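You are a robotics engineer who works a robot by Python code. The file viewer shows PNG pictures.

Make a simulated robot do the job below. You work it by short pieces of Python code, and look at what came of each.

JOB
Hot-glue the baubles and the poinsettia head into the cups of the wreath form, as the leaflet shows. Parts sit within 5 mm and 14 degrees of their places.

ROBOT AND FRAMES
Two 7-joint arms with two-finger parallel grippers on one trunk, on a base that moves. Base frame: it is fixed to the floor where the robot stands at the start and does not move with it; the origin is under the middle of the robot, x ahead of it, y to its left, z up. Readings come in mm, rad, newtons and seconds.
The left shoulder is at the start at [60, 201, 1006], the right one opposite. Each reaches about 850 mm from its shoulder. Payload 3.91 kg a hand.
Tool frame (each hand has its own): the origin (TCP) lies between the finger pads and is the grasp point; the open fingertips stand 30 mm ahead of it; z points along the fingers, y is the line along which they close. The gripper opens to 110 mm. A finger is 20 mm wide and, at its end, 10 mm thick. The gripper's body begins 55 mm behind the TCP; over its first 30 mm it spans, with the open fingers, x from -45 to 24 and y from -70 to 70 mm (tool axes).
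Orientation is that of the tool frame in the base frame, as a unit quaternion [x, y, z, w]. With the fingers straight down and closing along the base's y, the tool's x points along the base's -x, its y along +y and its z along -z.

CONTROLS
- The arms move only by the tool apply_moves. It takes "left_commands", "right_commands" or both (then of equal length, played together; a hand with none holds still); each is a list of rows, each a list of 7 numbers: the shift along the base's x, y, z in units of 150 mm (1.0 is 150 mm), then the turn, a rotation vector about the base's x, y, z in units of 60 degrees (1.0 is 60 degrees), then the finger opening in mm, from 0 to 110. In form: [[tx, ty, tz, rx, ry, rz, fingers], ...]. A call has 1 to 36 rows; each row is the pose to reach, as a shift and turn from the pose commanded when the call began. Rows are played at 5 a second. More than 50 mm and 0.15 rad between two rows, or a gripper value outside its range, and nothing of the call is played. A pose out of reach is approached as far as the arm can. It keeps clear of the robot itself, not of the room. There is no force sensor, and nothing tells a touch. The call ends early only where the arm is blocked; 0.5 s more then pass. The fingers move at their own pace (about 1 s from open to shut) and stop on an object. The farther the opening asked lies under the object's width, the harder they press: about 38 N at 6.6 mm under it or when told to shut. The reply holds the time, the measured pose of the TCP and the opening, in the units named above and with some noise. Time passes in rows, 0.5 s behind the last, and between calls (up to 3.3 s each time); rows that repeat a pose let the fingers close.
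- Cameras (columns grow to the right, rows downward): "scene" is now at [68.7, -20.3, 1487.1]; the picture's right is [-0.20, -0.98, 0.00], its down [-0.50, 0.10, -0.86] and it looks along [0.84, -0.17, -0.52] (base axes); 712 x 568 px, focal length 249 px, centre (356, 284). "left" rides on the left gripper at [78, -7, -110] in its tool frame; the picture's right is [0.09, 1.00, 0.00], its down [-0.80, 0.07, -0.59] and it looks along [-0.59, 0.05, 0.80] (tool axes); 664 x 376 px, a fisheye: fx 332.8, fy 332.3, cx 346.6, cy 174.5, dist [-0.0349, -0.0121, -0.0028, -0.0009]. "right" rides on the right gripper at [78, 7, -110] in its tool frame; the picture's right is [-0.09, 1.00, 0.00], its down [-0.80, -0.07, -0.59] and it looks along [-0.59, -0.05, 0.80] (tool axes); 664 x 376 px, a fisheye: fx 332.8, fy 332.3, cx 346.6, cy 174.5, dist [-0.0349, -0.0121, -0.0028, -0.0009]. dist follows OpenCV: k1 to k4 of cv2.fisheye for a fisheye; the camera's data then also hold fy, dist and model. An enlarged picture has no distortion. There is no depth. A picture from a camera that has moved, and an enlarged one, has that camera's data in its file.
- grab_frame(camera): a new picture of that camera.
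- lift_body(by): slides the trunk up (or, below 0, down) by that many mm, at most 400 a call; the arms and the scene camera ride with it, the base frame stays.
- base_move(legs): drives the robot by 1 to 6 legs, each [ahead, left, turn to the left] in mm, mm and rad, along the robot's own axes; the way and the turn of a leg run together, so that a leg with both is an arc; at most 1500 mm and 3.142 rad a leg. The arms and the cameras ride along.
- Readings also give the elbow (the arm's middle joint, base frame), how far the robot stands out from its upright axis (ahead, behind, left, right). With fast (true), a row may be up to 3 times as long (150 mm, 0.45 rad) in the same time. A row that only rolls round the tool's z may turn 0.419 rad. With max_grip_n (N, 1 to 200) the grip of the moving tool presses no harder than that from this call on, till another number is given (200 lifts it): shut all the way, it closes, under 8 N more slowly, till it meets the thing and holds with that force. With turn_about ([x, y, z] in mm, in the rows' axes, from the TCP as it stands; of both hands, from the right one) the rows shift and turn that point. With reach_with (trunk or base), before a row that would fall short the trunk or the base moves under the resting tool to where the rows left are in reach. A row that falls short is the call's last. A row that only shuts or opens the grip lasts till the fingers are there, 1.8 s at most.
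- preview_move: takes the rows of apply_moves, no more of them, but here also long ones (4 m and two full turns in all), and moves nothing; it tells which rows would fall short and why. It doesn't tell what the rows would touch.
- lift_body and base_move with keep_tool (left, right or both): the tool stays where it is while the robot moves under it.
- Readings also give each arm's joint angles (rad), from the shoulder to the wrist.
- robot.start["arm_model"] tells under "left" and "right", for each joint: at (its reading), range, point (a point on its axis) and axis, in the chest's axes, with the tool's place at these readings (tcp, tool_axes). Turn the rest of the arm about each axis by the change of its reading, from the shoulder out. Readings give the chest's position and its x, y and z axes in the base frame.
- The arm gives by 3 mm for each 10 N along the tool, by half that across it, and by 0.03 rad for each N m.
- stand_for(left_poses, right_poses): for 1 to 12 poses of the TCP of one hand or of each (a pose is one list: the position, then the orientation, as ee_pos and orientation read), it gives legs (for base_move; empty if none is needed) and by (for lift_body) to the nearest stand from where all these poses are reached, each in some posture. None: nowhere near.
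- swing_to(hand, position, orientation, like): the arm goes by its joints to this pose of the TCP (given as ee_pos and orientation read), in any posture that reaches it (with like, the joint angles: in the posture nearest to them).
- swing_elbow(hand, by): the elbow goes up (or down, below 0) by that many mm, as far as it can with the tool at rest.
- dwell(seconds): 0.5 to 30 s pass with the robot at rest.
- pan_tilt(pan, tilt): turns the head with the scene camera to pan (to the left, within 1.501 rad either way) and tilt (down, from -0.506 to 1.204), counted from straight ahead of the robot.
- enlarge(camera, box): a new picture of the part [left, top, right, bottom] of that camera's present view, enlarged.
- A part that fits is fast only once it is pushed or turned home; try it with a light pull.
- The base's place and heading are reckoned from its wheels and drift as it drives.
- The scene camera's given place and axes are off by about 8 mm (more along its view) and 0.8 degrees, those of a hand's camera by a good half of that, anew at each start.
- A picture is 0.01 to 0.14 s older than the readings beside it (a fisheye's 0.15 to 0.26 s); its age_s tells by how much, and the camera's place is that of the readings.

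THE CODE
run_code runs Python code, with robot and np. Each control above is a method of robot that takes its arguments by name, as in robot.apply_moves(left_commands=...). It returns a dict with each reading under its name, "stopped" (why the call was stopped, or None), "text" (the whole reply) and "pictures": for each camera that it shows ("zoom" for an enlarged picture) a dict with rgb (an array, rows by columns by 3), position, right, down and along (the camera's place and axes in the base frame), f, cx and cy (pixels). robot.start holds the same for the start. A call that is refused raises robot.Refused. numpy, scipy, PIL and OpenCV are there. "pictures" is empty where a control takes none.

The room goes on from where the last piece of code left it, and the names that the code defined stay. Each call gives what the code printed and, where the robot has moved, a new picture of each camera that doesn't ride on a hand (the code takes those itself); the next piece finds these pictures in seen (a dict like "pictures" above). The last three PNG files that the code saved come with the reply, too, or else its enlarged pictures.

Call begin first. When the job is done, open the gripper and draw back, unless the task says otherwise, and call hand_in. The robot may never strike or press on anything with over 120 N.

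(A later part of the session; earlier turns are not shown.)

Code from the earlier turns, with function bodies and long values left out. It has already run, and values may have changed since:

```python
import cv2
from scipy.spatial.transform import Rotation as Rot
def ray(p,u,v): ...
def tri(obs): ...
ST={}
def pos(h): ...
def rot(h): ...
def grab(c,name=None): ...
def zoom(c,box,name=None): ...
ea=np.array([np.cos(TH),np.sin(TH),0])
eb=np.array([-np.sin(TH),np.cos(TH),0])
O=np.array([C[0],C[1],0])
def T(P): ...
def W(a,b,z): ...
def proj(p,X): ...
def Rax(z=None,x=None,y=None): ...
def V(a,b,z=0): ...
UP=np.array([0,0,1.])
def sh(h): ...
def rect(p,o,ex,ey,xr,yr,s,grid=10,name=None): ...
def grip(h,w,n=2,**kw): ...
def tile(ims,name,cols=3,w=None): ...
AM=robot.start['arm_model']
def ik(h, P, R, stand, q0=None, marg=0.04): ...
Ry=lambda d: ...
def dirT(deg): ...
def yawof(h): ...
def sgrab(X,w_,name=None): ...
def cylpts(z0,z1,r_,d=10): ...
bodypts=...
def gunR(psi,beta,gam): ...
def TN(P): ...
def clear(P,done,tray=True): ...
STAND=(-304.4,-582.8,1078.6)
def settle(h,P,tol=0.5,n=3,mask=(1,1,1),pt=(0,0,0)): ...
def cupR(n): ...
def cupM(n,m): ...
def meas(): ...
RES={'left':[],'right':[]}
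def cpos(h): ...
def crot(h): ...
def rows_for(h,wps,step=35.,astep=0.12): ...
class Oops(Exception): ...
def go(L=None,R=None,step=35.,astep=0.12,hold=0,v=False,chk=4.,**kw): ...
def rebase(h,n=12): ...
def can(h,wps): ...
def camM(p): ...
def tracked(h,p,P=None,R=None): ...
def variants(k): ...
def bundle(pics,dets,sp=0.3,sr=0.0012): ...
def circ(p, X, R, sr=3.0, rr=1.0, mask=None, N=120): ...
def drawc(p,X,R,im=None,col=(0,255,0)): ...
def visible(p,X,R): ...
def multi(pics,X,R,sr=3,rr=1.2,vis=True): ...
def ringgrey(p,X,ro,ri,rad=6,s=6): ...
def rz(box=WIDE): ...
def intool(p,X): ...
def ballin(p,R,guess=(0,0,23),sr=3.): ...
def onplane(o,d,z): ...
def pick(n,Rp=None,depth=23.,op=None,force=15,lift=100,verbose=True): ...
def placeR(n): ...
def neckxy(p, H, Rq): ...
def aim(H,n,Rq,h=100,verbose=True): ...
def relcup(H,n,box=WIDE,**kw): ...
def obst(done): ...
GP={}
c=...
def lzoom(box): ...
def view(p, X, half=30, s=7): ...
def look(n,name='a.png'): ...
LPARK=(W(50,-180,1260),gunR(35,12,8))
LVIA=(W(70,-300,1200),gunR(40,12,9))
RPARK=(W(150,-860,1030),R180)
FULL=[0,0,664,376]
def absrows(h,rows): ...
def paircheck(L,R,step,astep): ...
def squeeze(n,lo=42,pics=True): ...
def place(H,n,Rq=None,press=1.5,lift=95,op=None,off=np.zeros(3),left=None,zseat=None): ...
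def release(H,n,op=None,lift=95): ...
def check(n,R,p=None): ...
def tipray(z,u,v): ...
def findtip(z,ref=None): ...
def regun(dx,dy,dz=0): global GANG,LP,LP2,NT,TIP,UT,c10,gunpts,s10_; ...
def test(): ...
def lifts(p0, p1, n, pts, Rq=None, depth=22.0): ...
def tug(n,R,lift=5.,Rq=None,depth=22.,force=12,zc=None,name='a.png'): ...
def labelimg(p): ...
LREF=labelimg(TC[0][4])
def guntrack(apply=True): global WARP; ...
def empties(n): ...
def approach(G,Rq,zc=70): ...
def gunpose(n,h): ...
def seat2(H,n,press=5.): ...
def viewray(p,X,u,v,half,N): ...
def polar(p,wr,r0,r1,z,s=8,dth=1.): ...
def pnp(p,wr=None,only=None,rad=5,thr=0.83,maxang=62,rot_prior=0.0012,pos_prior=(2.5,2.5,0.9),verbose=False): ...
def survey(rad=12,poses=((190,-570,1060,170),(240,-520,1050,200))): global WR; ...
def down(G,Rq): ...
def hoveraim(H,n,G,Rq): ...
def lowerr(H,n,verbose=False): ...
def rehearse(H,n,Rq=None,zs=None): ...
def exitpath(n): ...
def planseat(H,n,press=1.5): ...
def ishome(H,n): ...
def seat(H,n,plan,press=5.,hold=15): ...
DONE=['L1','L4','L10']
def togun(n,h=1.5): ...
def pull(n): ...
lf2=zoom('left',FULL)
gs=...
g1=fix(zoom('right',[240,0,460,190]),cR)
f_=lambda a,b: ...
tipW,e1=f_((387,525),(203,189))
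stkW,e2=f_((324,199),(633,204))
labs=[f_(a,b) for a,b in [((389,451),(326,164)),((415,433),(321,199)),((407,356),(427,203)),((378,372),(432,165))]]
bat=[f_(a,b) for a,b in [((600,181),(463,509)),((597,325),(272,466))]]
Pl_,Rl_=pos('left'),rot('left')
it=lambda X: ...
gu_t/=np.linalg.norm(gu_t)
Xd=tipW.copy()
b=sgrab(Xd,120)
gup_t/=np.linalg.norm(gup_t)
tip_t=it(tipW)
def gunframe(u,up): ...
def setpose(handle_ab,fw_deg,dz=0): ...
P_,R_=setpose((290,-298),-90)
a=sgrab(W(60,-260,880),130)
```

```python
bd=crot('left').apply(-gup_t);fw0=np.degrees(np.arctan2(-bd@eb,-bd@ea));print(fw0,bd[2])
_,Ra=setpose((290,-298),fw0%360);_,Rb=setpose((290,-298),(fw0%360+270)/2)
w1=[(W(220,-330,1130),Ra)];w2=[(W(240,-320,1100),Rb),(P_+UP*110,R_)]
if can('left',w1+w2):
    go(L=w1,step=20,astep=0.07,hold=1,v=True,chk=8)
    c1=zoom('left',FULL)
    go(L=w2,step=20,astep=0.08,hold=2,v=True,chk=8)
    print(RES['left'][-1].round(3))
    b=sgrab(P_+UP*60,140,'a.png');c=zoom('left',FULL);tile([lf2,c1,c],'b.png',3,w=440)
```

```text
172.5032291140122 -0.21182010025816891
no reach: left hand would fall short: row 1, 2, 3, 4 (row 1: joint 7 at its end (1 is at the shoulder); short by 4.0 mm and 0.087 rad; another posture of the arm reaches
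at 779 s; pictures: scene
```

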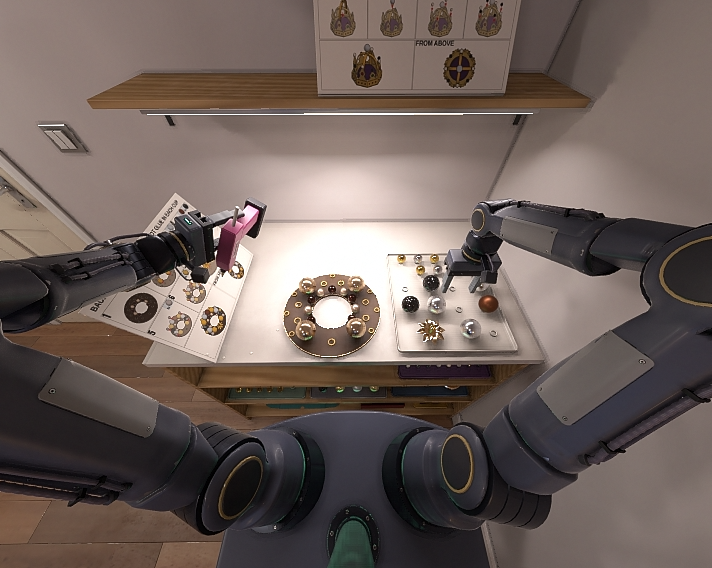

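```python
R0=crot('left')
for y_ in (97,75,55):
    Ry_=Ry(y_)*R0;_,Ra=setpose((290,-298),(fw0+y_)%360)
    w1=[(W(240,-300,1150),Ry_)];w2=[(W(250,-300,1110),Ra),(P_+UP*110,R_)]
    ok=can('left',w1+w2+[(P_,R_)]);print(y_,ok)
    if ok: break
if ok:
    go(L=w1,step=20,astep=0.07,hold=1,v=True,chk=8)
    c1=zoom('left',FULL)
    go(L=w2,step=20,astep=0.07,hold=2,v=True,chk=8)
    print(RES['left'][-1].round(3))
    b=sgrab(P_+UP*60,140,'a.png');c=zoom('left',FULL);tile([lf2,c1,c],'b.png',3,w=440)
```

```text
97 True
left t 785.2 T [ 241.2 -301.4 1150. ] grip 56.1 elbowT [-102. -437. 1382.] j [-0.84, 0.67, -0.719, 1.758, 1.644, -1.175, 0.305]
left t 790.6 T [ 269.5 -301.5 1064.3] grip 56.4 elbowT [ -99. -318. 1378.] j [-0.291, 0.463, -0.34, 1.567, 2.595, -0.744, 0.319]
[-0.408 -0.544  1.814 -0.002 -0.001  0.001]
at 791 s; pictures: scene, a.png, b.png
```

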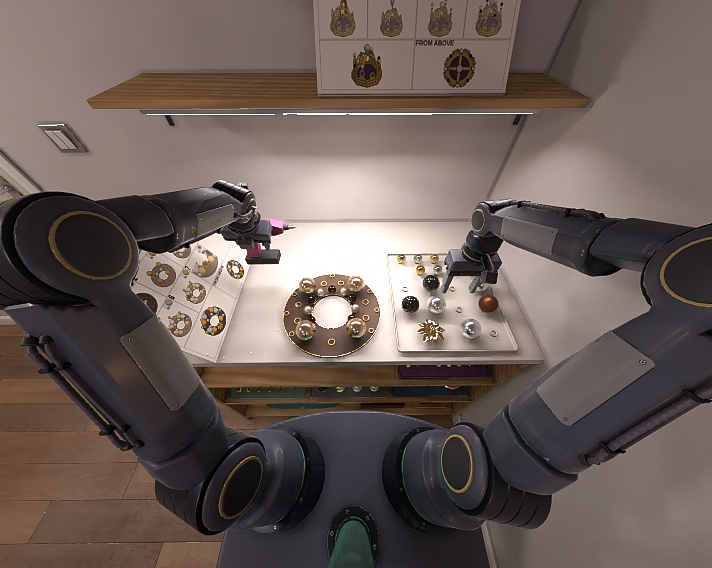

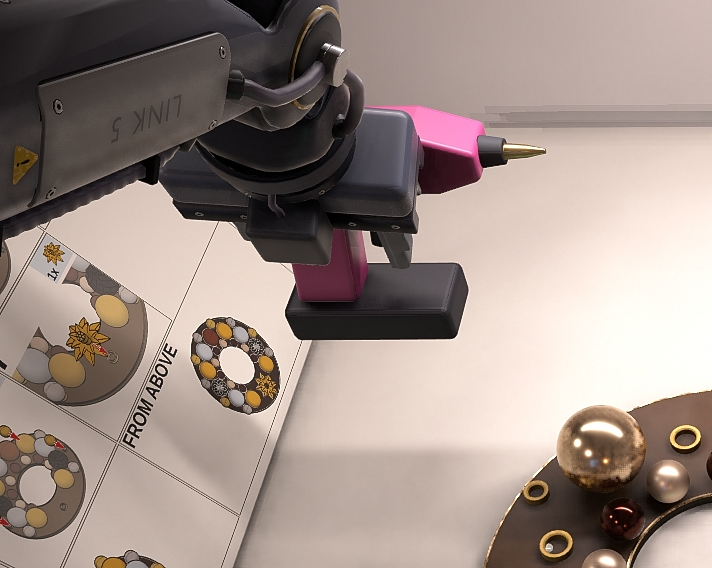

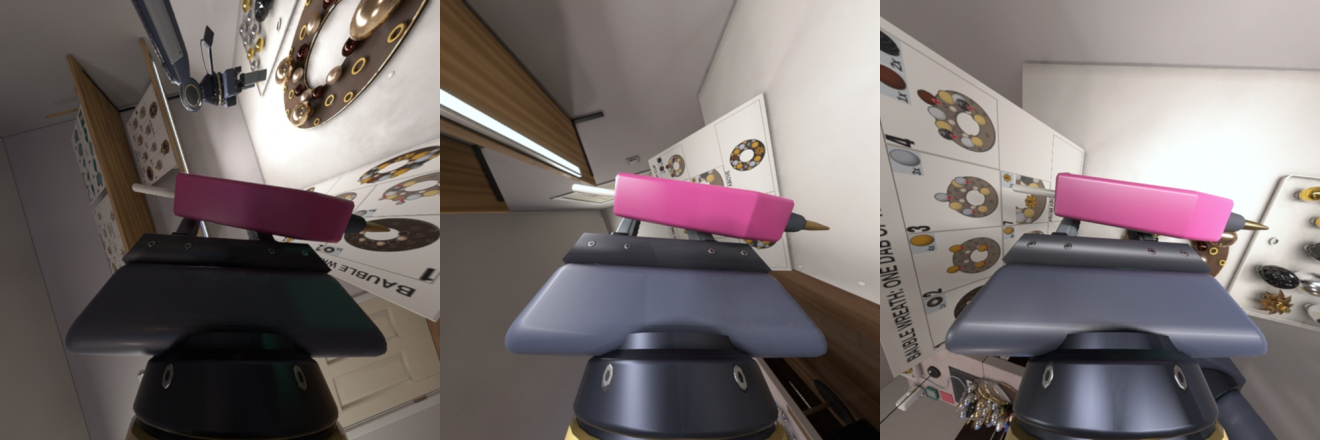

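```python
go(L=[(P_+UP*12,R_,None,14)],hold=2,v=True)
Xbat=W(290,-310,870);ims=[]
ref=zoom('left',[300,100,560,247])['rgb'].astype(float)
for h in (8,5,2,-1,-4):
    go(L=[(P_+UP*h,R_)],hold=2,chk=9);z=zoom('left',[300,100,560,247])
    print(h,RES['left'][-1].round(3),ST['left_grip_width'])
    ims.append(cv2.resize(sgrab(Xbat,45)['rgb'],(440,351)))
    if RES['left'][-1][2]>2.2: break
tile(ims,'a.png',3)
```

```text
left t 792.4 T [ 270.3 -301.8  964.4] grip 56.4 elbowT [ -52. -325. 1351.] j [-0.199, 0.613, -0.326, 1.676, 2.452, -0.489, 0.494]
8 [-0.008 -0.444  0.314 -0.002 -0.    -0.   ] 56.4
5 [-2.108 -0.444 -0.186 -0.002 -0.001  0.001] 56.4
2 [-0.308 -0.744 -0.486 -0.002 -0.001  0.001] 56.4
-1 [-0.608  0.056 -0.186 -0.002 -0.001  0.001] 56.4
-4 [-0.408 -0.444 -0.286 -0.002 -0.001  0.001] 56.4
at 796 s; pictures: scene, a.png
```

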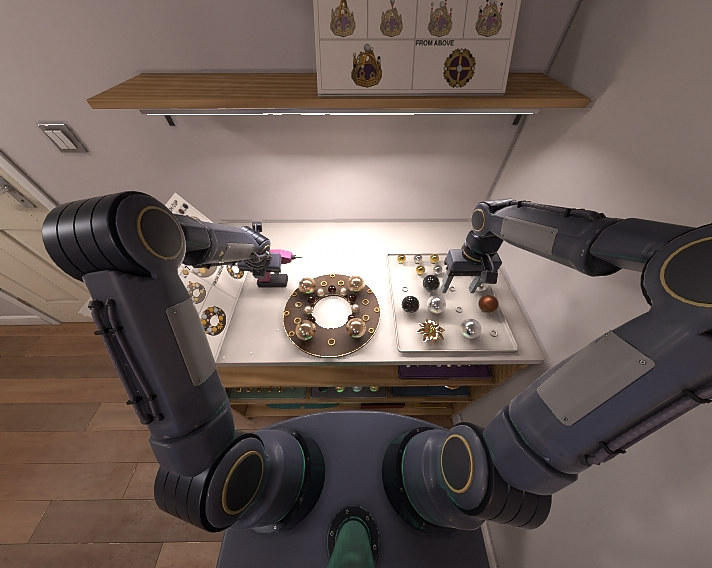

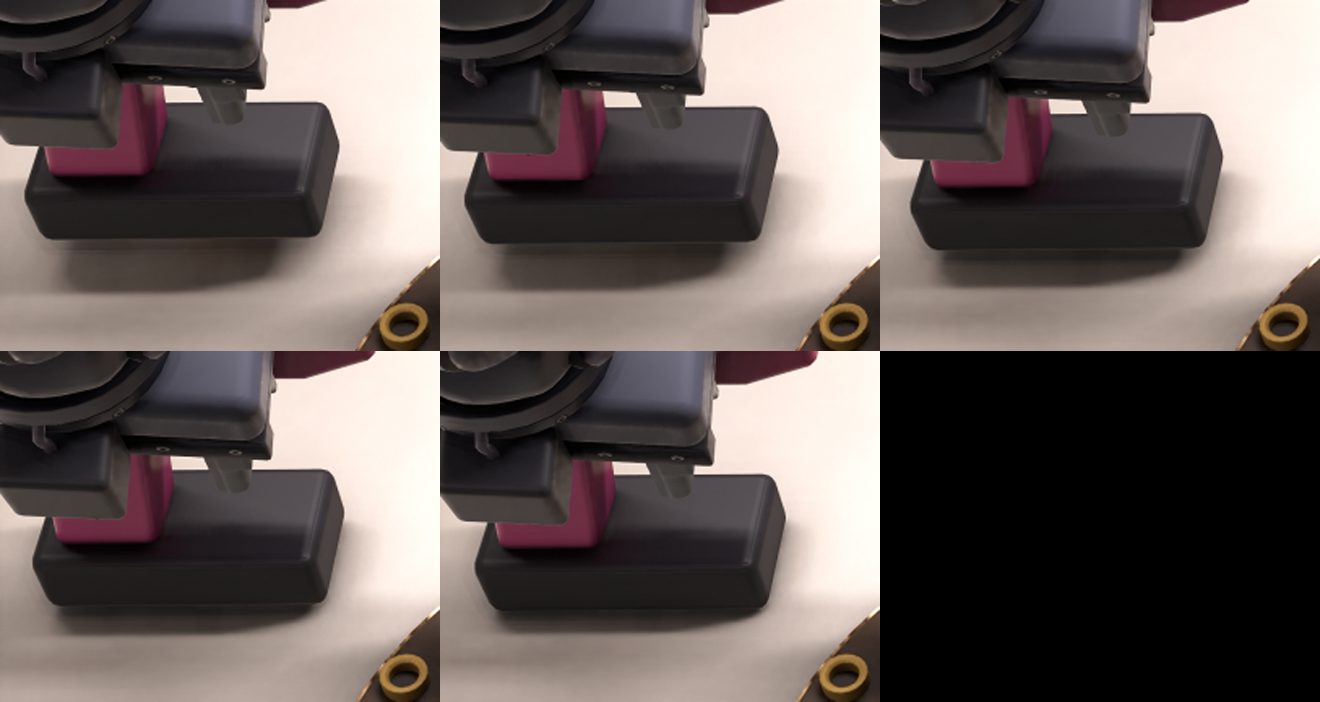

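```python
import inspect
s=grab('scene');l=grab('left')
from PIL import Image
tile([s['rgb'],sgrab(W(290,-298,900),130)['rgb'],l['rgb']],'a.png',3,w=640)
print(T(cpos('left')),T(pos('left')),ST['left_grip_width'])
```

```text
[ 270.19034846 -301.37788536  948.48641016] [ 269.59470406 -301.46813456  948.2       ] 56.4
at 796 s; pictures: a.png
```

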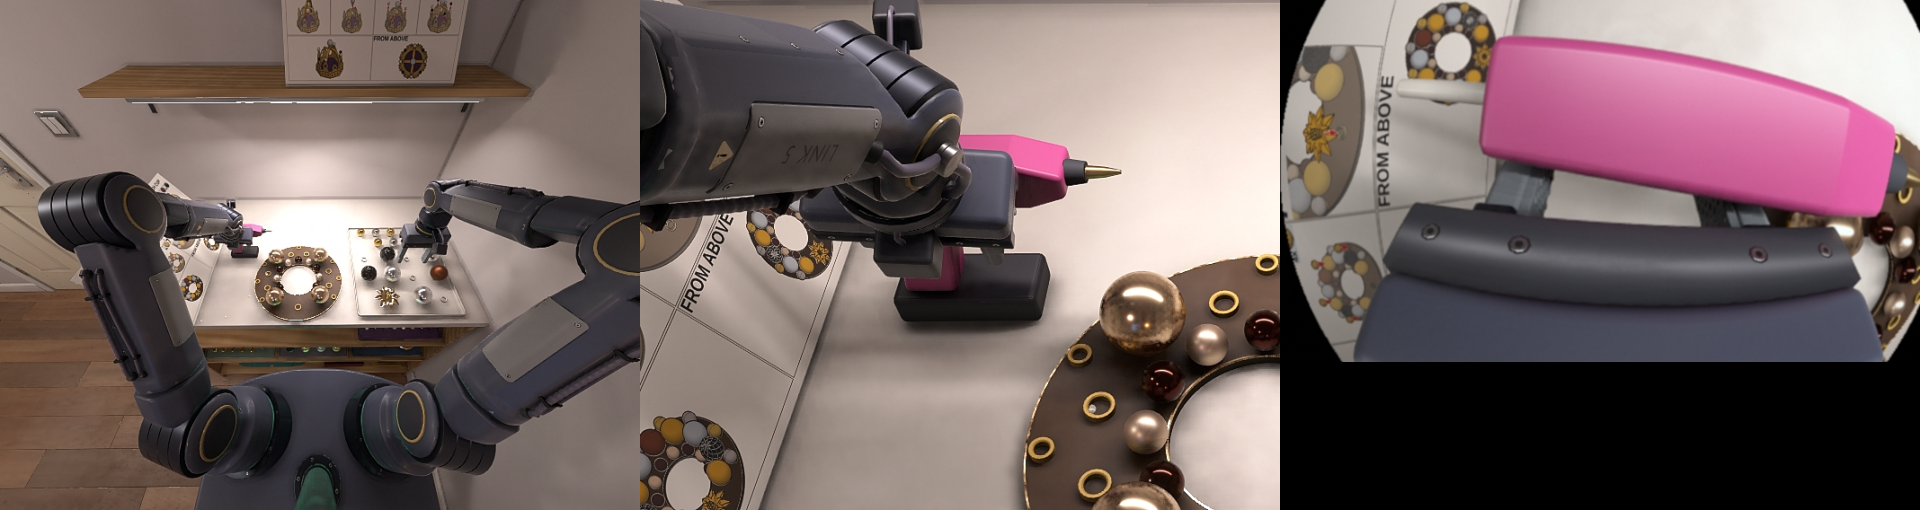

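```python
Xb=W(290,-315,870)
ims=[];ls=[]
z0=sgrab(Xb,60);ims.append(z0);ls.append(grab('left'))
for i in range(2):
    go(L=[(cpos('left')-UP*2,crot('left'),None,2)],hold=1,chk=8)
    print(RES['left'][-1].round(3),ST['left_grip_width'])
    ims.append(sgrab(Xb,60));ls.append(grab('left'))
df=lambda a,b:np.abs(a['rgb'].astype(int)-b['rgb'].astype(int)).clip(0,80).astype(np.uint8)*3
tile(ims+[df(ims[0],ims[1]),df(ims[1],ims[2]),df(ls[0],ls[2])],'a.png',3,w=600)
```

```text
[-0.308 -0.444  1.314  0.003 -0.002 -0.001] 56.4
[-0.708 -0.444  2.814  0.004 -0.004 -0.002] 56.4
at 797 s; pictures: scene, a.png
```

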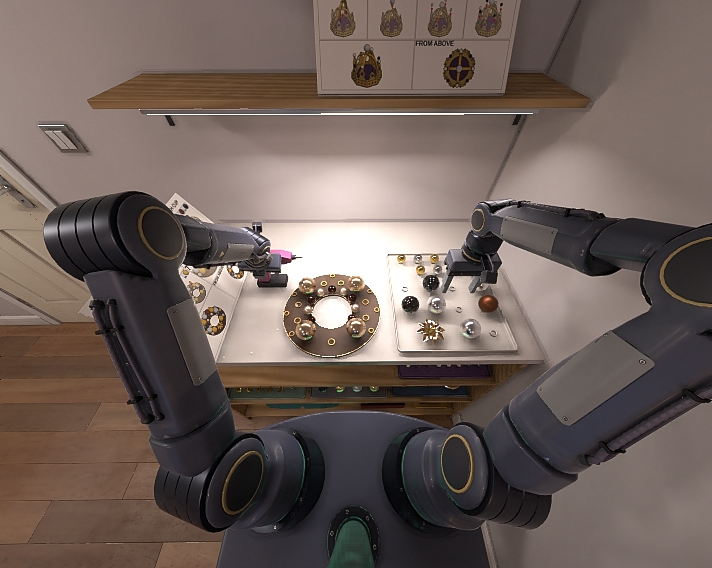

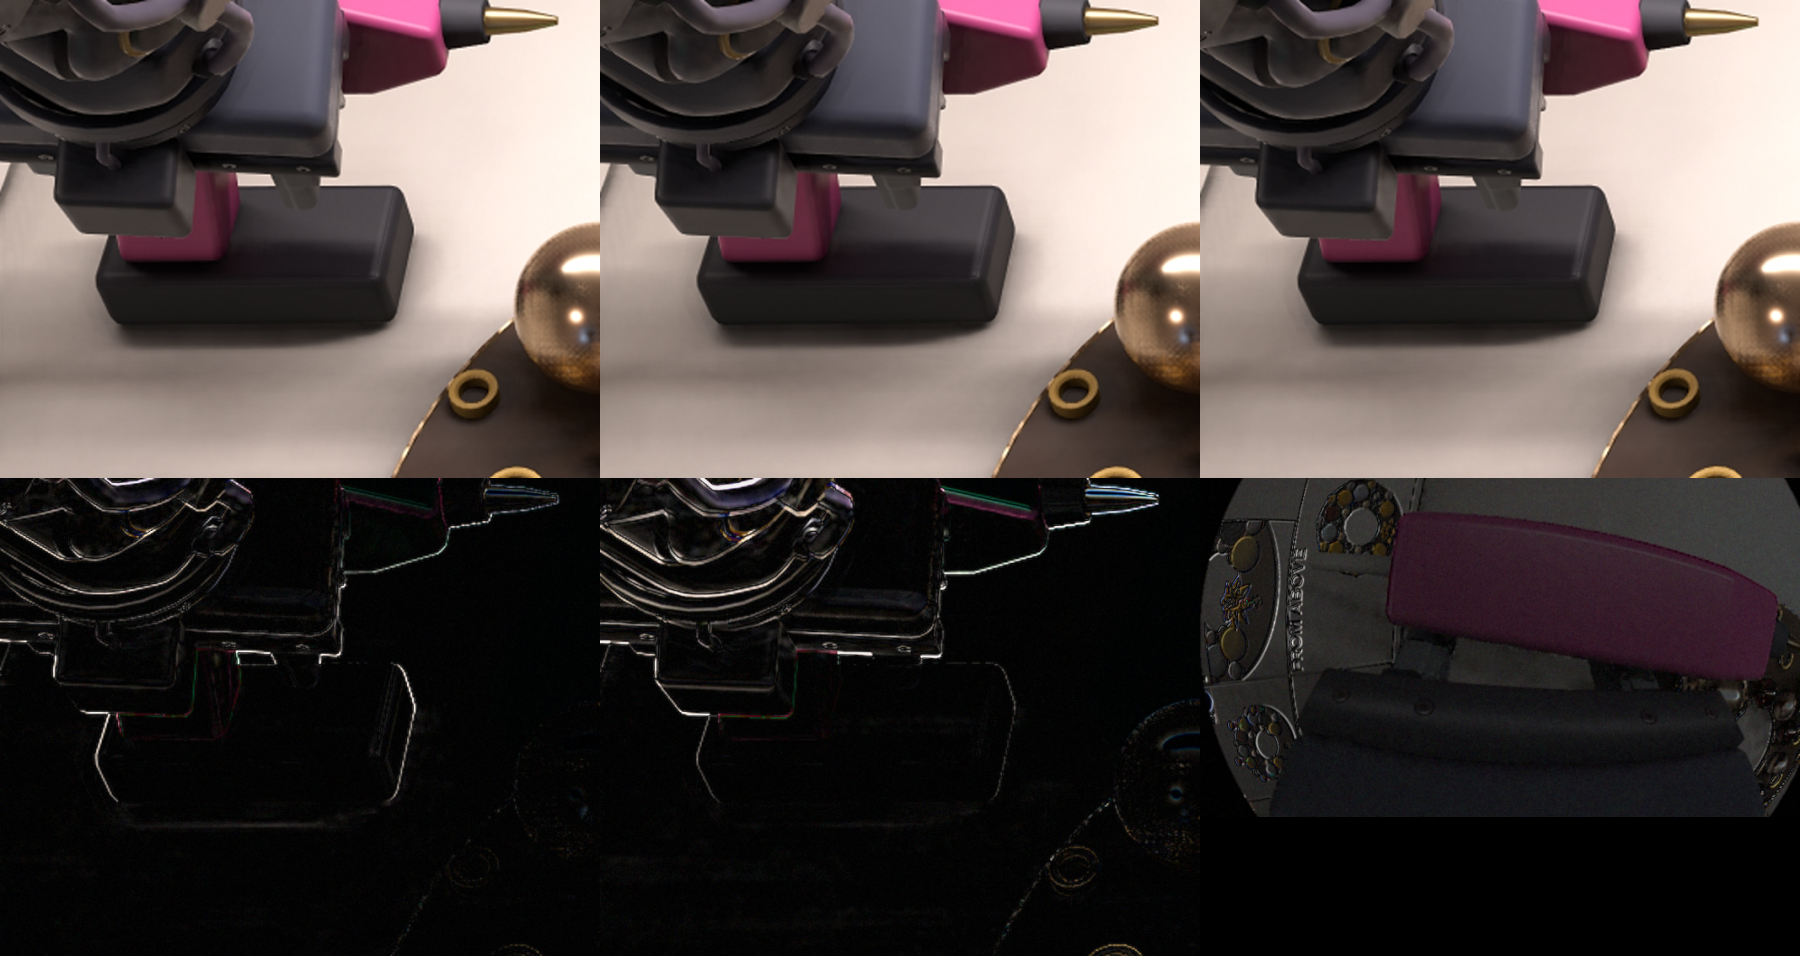

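```python
go(L=[(cpos('left')+UP*1.5,crot('left'),None,2)],hold=1,chk=8)
ims=[sgrab(Xb,90)]
print(grip('left',61,2,max_grip_n=200))
ims.append(sgrab(Xb,90))
print(grip('left',70,2)); ims.append(sgrab(Xb,90))
tile(ims+[grab('left')],'a.png',2,w=700)
```

```text
61.6
70.4
at 799 s; pictures: scene, a.png
```

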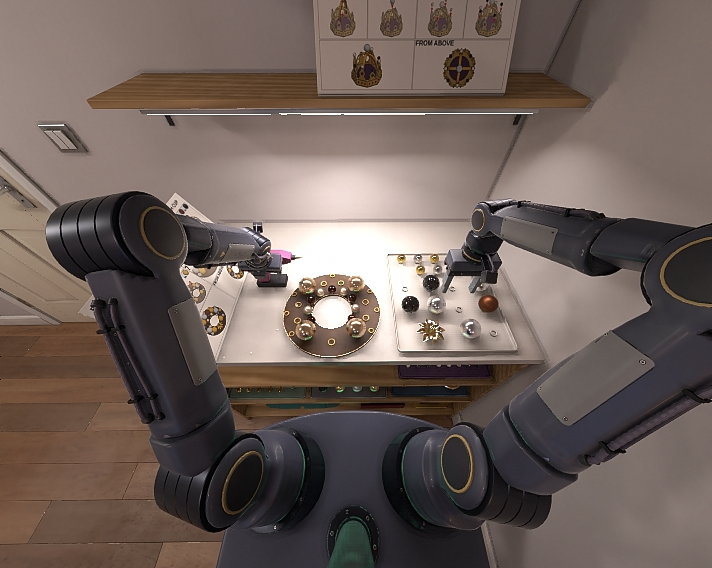

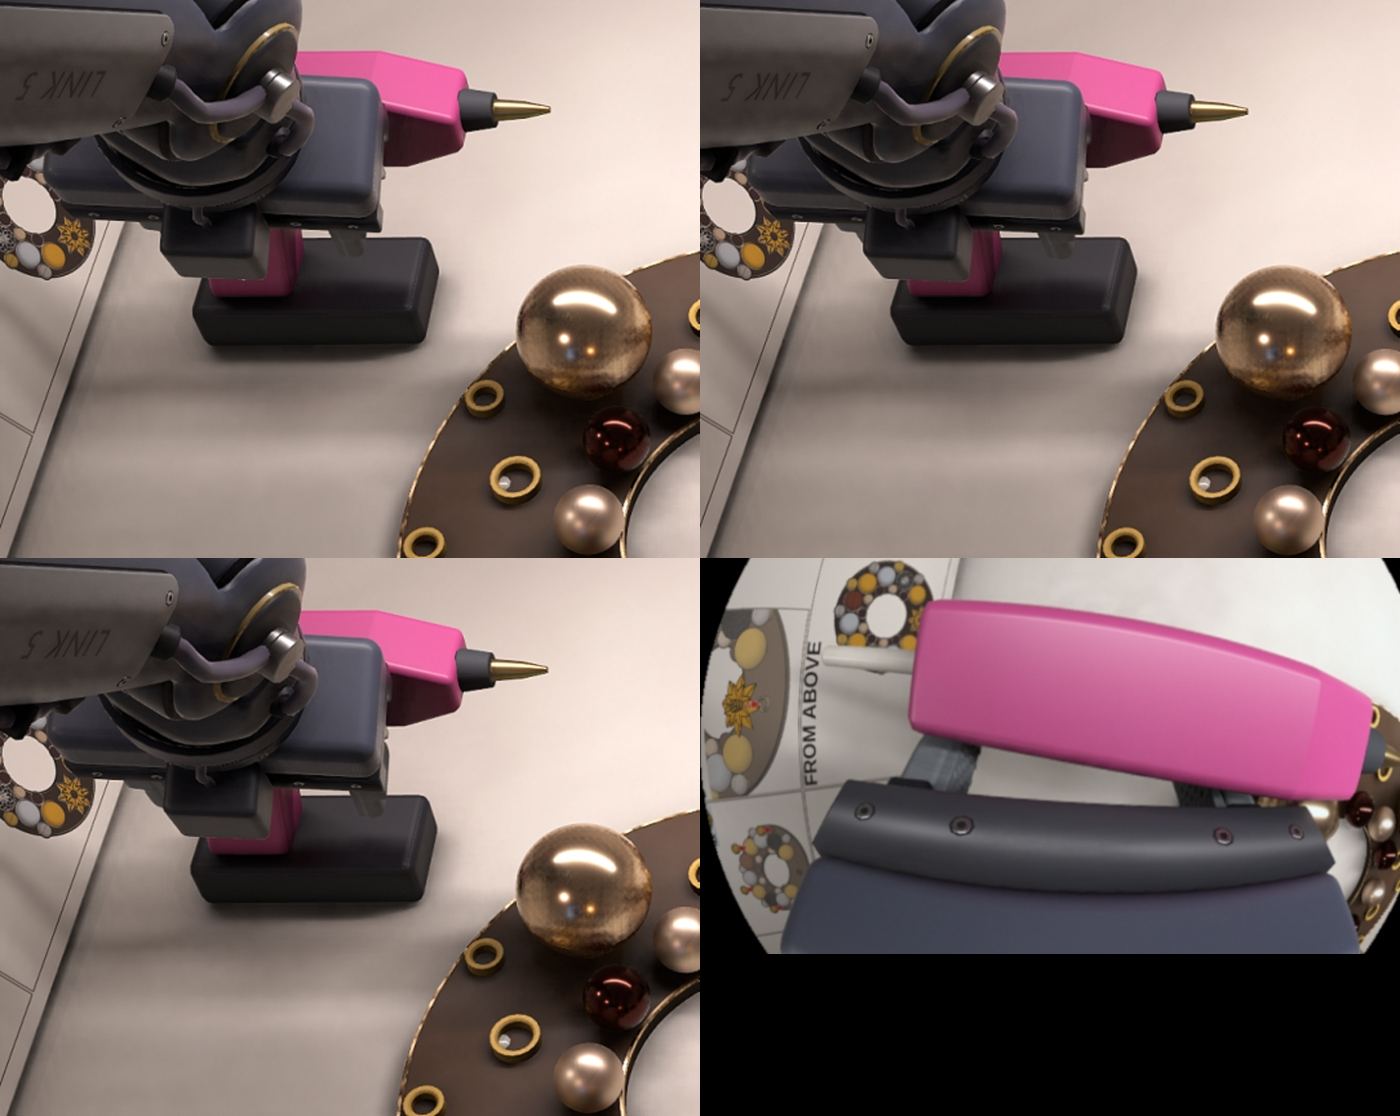

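```python
print(grip('left',84,2))
Rc=crot('left');zt=Rc.apply([0,0,1]);print('tool z',T(O+zt).round(2),'x',T(O+Rc.apply([1,0,0])).round(2),'y',T(O+Rc.apply([0,1,0])).round(2))
go(L=[(cpos('left')-zt*20-ea*8,Rc,None,10),(cpos('left')-zt*55-ea*40,Rc,None,20)],hold=1)
g_u=dirT(-90); Rh=Rax(z=np.cross(UP,g_u), y=g_u*np.cos(np.radians(10))-UP*np.sin(np.radians(10)))
print(T(cpos('left')),T(O+Rh.apply([0,0,1])),T(O+Rh.apply([1,0,0])))
print(can('left',[(W(215,-295,990),Rh),(W(215,-295,946),Rh),(W(290,-295,946),Rh)]))
print({k:v for k,v in ST.items() if 'left' in k})
s=sgrab(W(290,-330,930),110);l=grab('left');tile([s,l],'a.png',2,w=700)
```

```text
84.3
tool z [ 0.41  0.18 -0.89] x [0.91 0.01 0.42] y [ 0.08 -0.98 -0.17]
[ 207.49724906 -311.54563041  995.04392946] [1. 0. 0.] [-0.         -0.17364818  0.98480775]
True
{'left_ee_pos': [729.5, -45.5, 994.5], 'left_orientation': [0.91, 0.343, 0.173, -0.157], 'left_grip_width': 84.3, 'left_joint angles': [-0.318, 0.422, -0.384, 1.897, 2.356, -0.503, 0.602], 'left_elbow': [485.4, -252.1, 1384.8], 'trunk travel left (down, up)': [-523.0, 67.0], "left joints allow a turn about the tool's z of": [3.84, -2.793]}
at 802 s; pictures: scene, a.png
```

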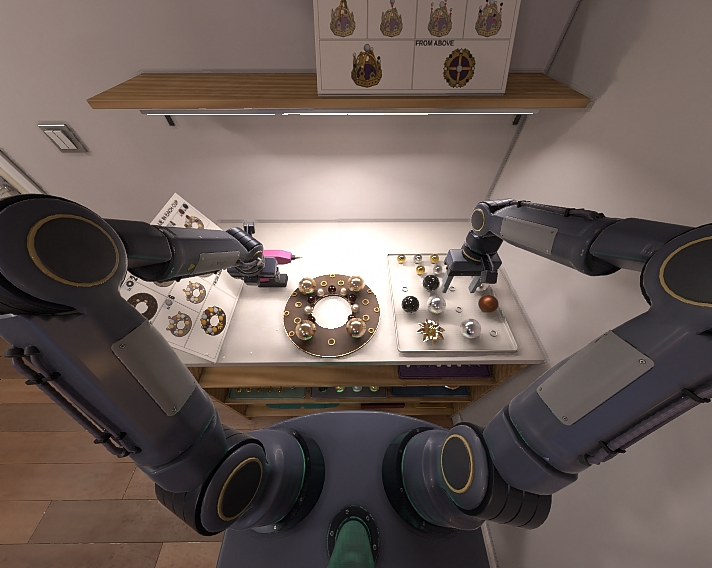

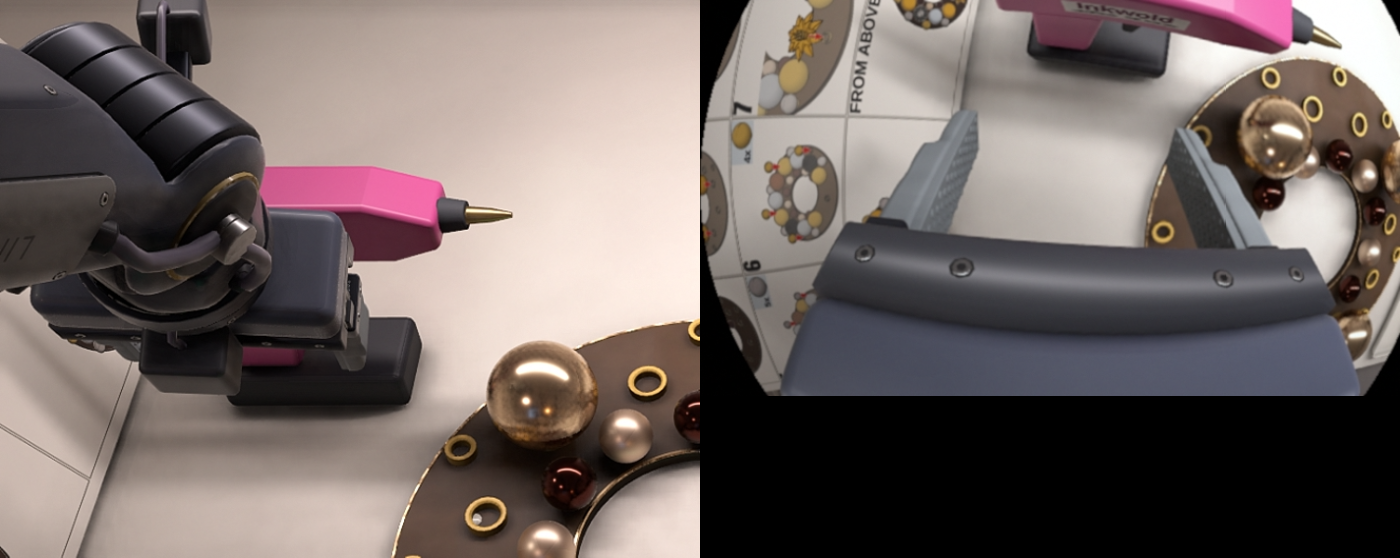

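```python
print([j['range'] for j in robot.start['arm_model']['left']['joints']] if 'joints' in robot.start['arm_model']['left'] else robot.start['arm_model']['left'].keys())
print(T(LVIA[0]),LVIA[1].as_matrix().round(2),T(LPARK[0]));print(GP)
```

```text
dict_keys(['at', 'range', 'point', 'axis', 'slides', 'tcp', 'tool_axes'])
[  70. -300. 1200.] [[-0.09 -0.19  0.98]
 [-0.94  0.33 -0.02]
 [-0.32 -0.92 -0.21]] [  50. -180. 1260.]
{'L1': (45, 12, 10), 'L4': (45, 12, 10), 'L7': (45, 12, 10), 'L10': (45, 12, 10), 'L2': (45, 12, 10), 'L5': (45, 12, 16), 'L8': (45, 12, 10), 'L6': (45, 18, 4), 'L3': (45, 12, 16), 'L9': (45, 12, 10), 'S1': (35, -4, -2), 'S3': (35, 12, -2), 'S5': (35, 18, -2), 'S7': (45, 18, 10), 'S9': (45, 12, 16), 'S2': (35, 12, 10), 'S4': (35, 12, -2), 'S6': (45, 18, -2), 'S8': (45, 12, 10), 'P': (45, 12, 10)}
at 802 s; pictures: none, as the robot has not moved
```

```python
print(AM['left']['range']);print(STAND)
qw=[-0.5,0.8,-0.5,2.0,-0.8,-1.1,1.4]
for P in (W(200,-320,1060),W(215,-295,946),W(290,-295,946)):
    print(ik('left',P,Rh,STAND,qw)); print('   ',ik('left',P,Rh,STAND))
q=None
for t in np.linspace(0,1,7):
    R_=Rot.from_rotvec((Rh*crot('left').inv()).as_rotvec()*t)*crot('left')
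    r_=ik('left',W(200,-320,1050),R_,STAND,q);q=r_[1];print(t,r_)
```

```text
[[-2.25147, 2.25147], [-1.46608, 2.05949], [-2.56563, 2.56563], [0.03491, 2.6529], [-2.86234, 2.86234], [-2.00713, 2.00713], [-3.00197, 3.00197]]
(-304.4, -582.8, 1078.6)
(0.0, array([ 0.27,  0.48,  0.02,  2.36, -0.27, -1.27,  2.69]), array([ -97., -239., 1347.]), array([  -5., -320., 1060.]))
    (0.0, array([ 0.32,  0.48,  0.06,  2.36, -0.27, -1.27,  2.67]), array([ -99., -233., 1345.]), array([  -5., -320., 1060.]))
(0.0, array([ 0.45,  0.88, -0.01,  2.18, -0.46, -1.5 ,  2.66]), array([ -11., -201., 1243.]), array([  10., -295.,  946.]))
    (0.0, array([ 0.08,  0.95, -0.43,  2.18,  2.82,  1.63, -0.18]), array([  28., -293., 1258.]), array([  10., -295.,  946.]))
(0.0, array([ 0.42,  0.92,  0.07,  1.95, -0.4 , -1.29,  2.67]), array([  -0., -207., 1233.]), array([  85., -295.,  946.]))
    (0.0, array([ 0.19,  0.94, -0.22,  1.95,  2.82,  1.37, -0.27]), array([  22., -265., 1250.]), array([  85., -295.,  946.]))
0.0 (0.0, array([-0.36,  0.32, -0.33,  1.84,  2.43, -0.68,  0.53]), array([-147., -306., 1393.]), array([ 115., -358., 1233.]))
0.16666666666666666 (0.0, array([-0.44,  0.27, -0.43,  1.99,  2.14, -0.45,  0.79]), array([-165., -305., 1398.]), array([  82., -355., 1214.]))
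0.3333333333333333 (0.0, array([-0.36,  0.23, -0.37,  2.12,  1.39, -0.33,  1.48]), array([-173., -294., 1397.]), array([  52., -350., 1189.]))
0.5 (0.0, array([-0.08,  0.23, -0.12,  2.23,  0.6 , -0.46,  2.18]), array([-169., -274., 1390.]), array([  28., -344., 1158.]))
0.6666666666666666 (0.0, array([ 0.07,  0.28, -0.03,  2.31,  0.16, -0.71,  2.52]), array([-151., -263., 1381.]), array([  10., -337., 1124.]))
0.8333333333333333 (0.0, array([ 0.17,  0.38, -0.02,  2.36, -0.1 , -1.01,  2.66]), array([-121., -253., 1366.]), array([  -1., -329., 1088.]))
1.0 (0.0, array([ 0.25,  0.51, -0.03,  2.36, -0.28, -1.31,  2.71]), array([ -85., -242., 1341.]), array([  -5., -320., 1050.]))
at 802 s; pictures: none, as the robot has not moved
```

```python
R0_=crot('left');dv=(Rh*R0_.inv()).as_rotvec()
go(L=[(W(195,-325,1050),R0_)],hold=1);sh('left')
for t in (0.17,0.33,0.5):
    go(L=[(None,Rot.from_rotvec(dv*t)*R0_)],astep=0.04,hold=1,chk=8);sh('left')
```

```text
left t 802.9 T [ 195.8 -323.9 1050.3] grip 84.3 elbowT [-153. -304. 1398.] j [-0.368, 0.295, -0.326, 1.873, 2.402, -0.688, 0.555]
left t 804.3 T [ 195.6 -325.5 1050.9] grip 84.3 elbowT [-170. -302. 1398.] j [-0.45, 0.243, -0.422, 2.018, 2.089, -0.457, 0.838]
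left t 805.7 T [ 194.5 -326.4 1050.8] grip 84.3 elbowT [-178. -313. 1404.] j [-0.606, 0.241, -0.627, 2.147, 1.375, -0.29, 1.534]
left t 807.1 T [ 195.6 -324.1 1050.4] grip 84.3 elbowT [-174. -294. 1398.] j [-0.333, 0.222, -0.38, 2.258, 0.536, -0.443, 2.283]
at 807 s; pictures: scene
```

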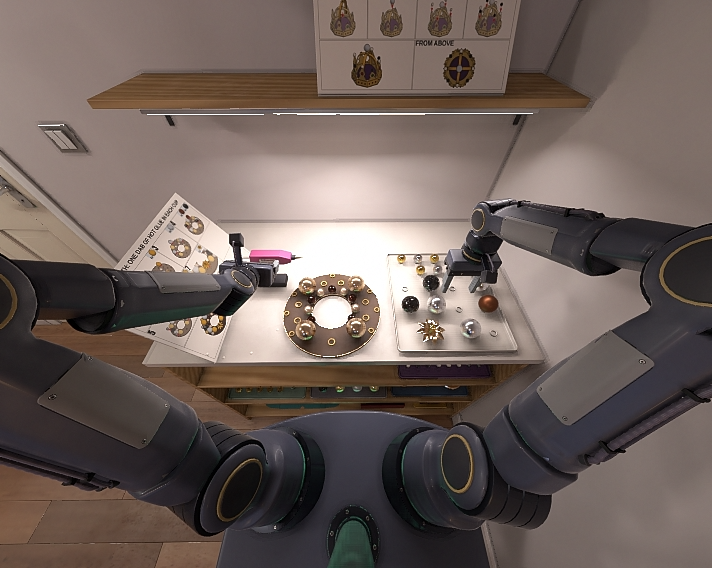

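```python
go(L=[(None,Rh)],astep=0.06,hold=1,chk=8);sh('left')
go(L=[(W(205,-298,1000),Rh),(W(205,-298,960),Rh,None,20)],hold=2);sh('left')
pl=lzoom([0,0,664,376]);s=sgrab(W(270,-330,930),110)
tile([pl,s],'a.png',2,w=900)
```

```text
left t 809.5 T [ 195.2 -324.8 1049.4] grip 84.3 elbowT [ -75. -278. 1353.] j [0.016, 0.525, -0.276, 2.386, -0.26, -1.372, 2.815]
left t 810.8 T [ 204.3 -297.8  960.3] grip 84.3 elbowT [  -5. -231. 1266.] j [0.309, 0.831, -0.162, 2.25, -0.415, -1.564, 2.756]
at 811 s; pictures: scene, a.png
```

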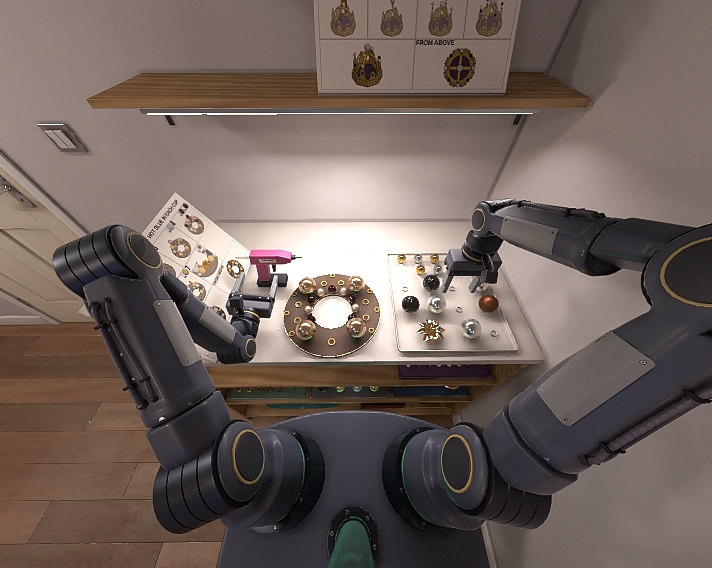

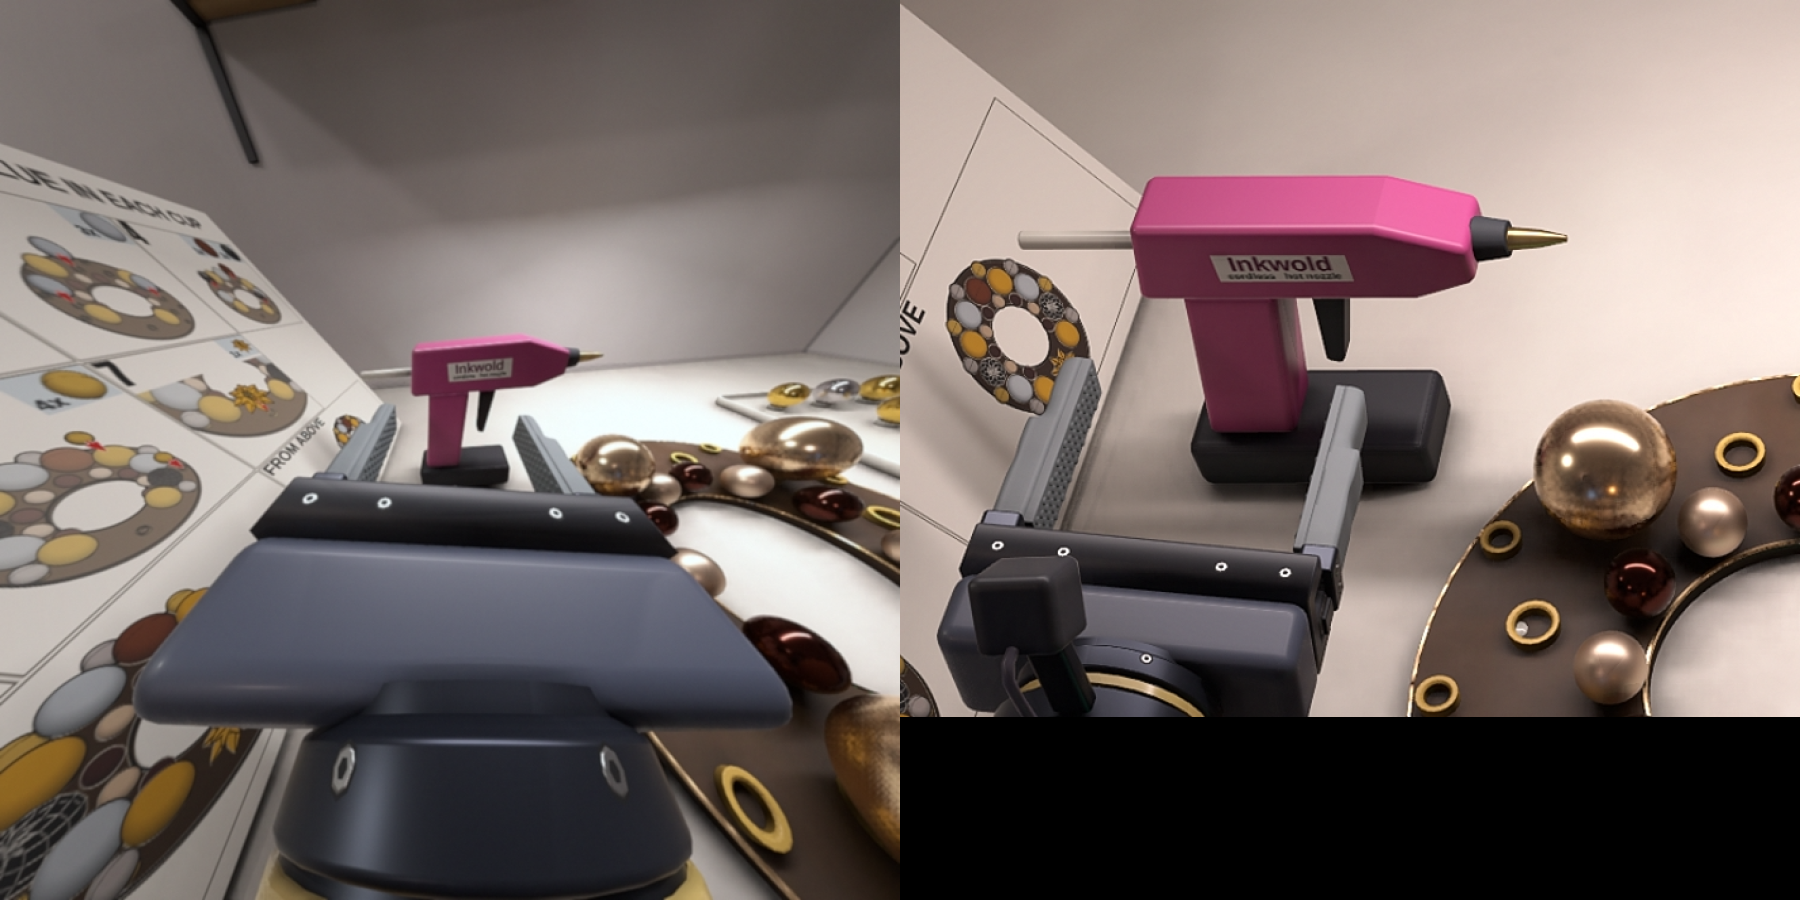

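```python
k1=pl['rgb'].shape[1]/900;k2=s['rgb'].shape[1]/900
for nm,(a,b) in {'tip':((604,355),(668,238)),'stick':((362,373),(119,240))}.items():
    o,d=ray(pl,a[0]*k1,a[1]*k1);o2,d2=ray(s,b[0]*k2,b[1]*k2)
    A=np.c_[d,-d2];t=np.linalg.lstsq(A,o2-o,rcond=None)[0]
    print(nm,T(o+d*t[0]).round(1),T(o2+d2*t[1]).round(1),'scene on z=986',T(onplane(o2,d2,986)).round(1))
zl=lzoom([250,0,560,175])
im=rect(zl,W(290,-298,950),-eb,UP,(-110,140),(-70,70),6,grid=10)
Image.fromarray(im).save('a.png')
```

```text
tip [ 291.  -427.5  981.6] [ 293.1 -425.2  984.4] scene on z=986 [ 291.5 -425.7  986. ]
stick [ 293.  -217.5  983.7] [ 292.9 -217.2  983.8] scene on z=986 [ 290.7 -218.7  986. ]
at 811 s; pictures: a.png
```

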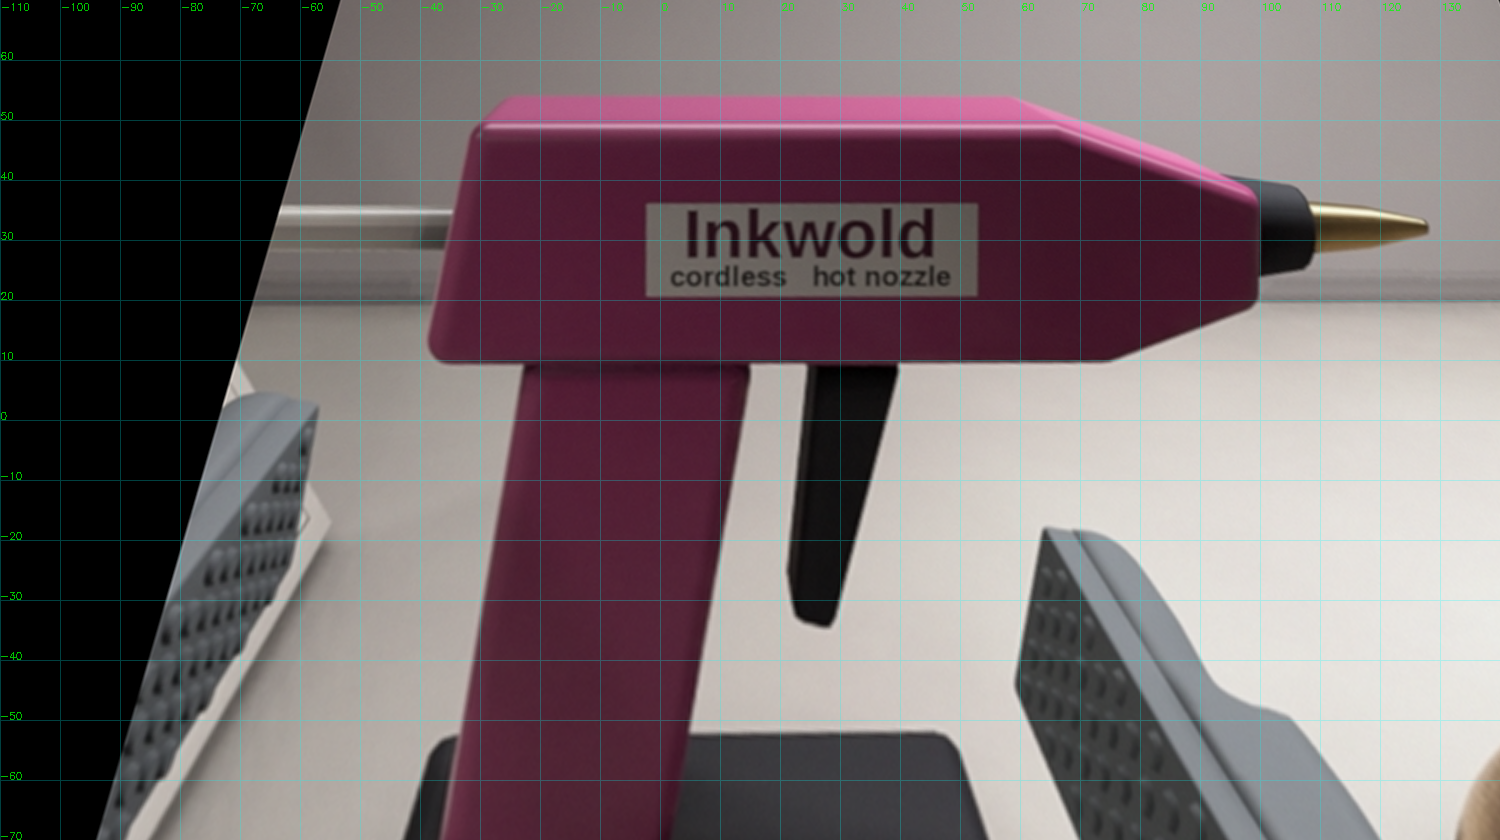

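```python
go(L=[(W(225,-303,944),Rh,None,15),(W(285.5,-303,944),Rh,None,15)],hold=2);sh('left')
WARP=np.array([[1,0,0],[0,1,0]],np.float32)
try: r_=guntrack()
except Exception as e: print(e)
g,im=labelimg(grab('left'))
tile([cv2.resize(LREF[1],None,fx=2,fy=2),cv2.resize(im,None,fx=2,fy=2),grab('left'),sgrab(W(290,-330,950),80)],'a.png',2,w=720)
```

```text
left t 812.7 T [ 285.9 -302.5  944.2] grip 84.3 elbowT [   9. -231. 1240.] j [0.318, 0.925, -0.04, 1.977, -0.351, -1.361, 2.733]
  gun tip [ 59.4 109.5   6.2] turn -0.6 cc 0.949 was [ 69.2 109.8   6.2]
at 813 s; pictures: scene, a.png
```

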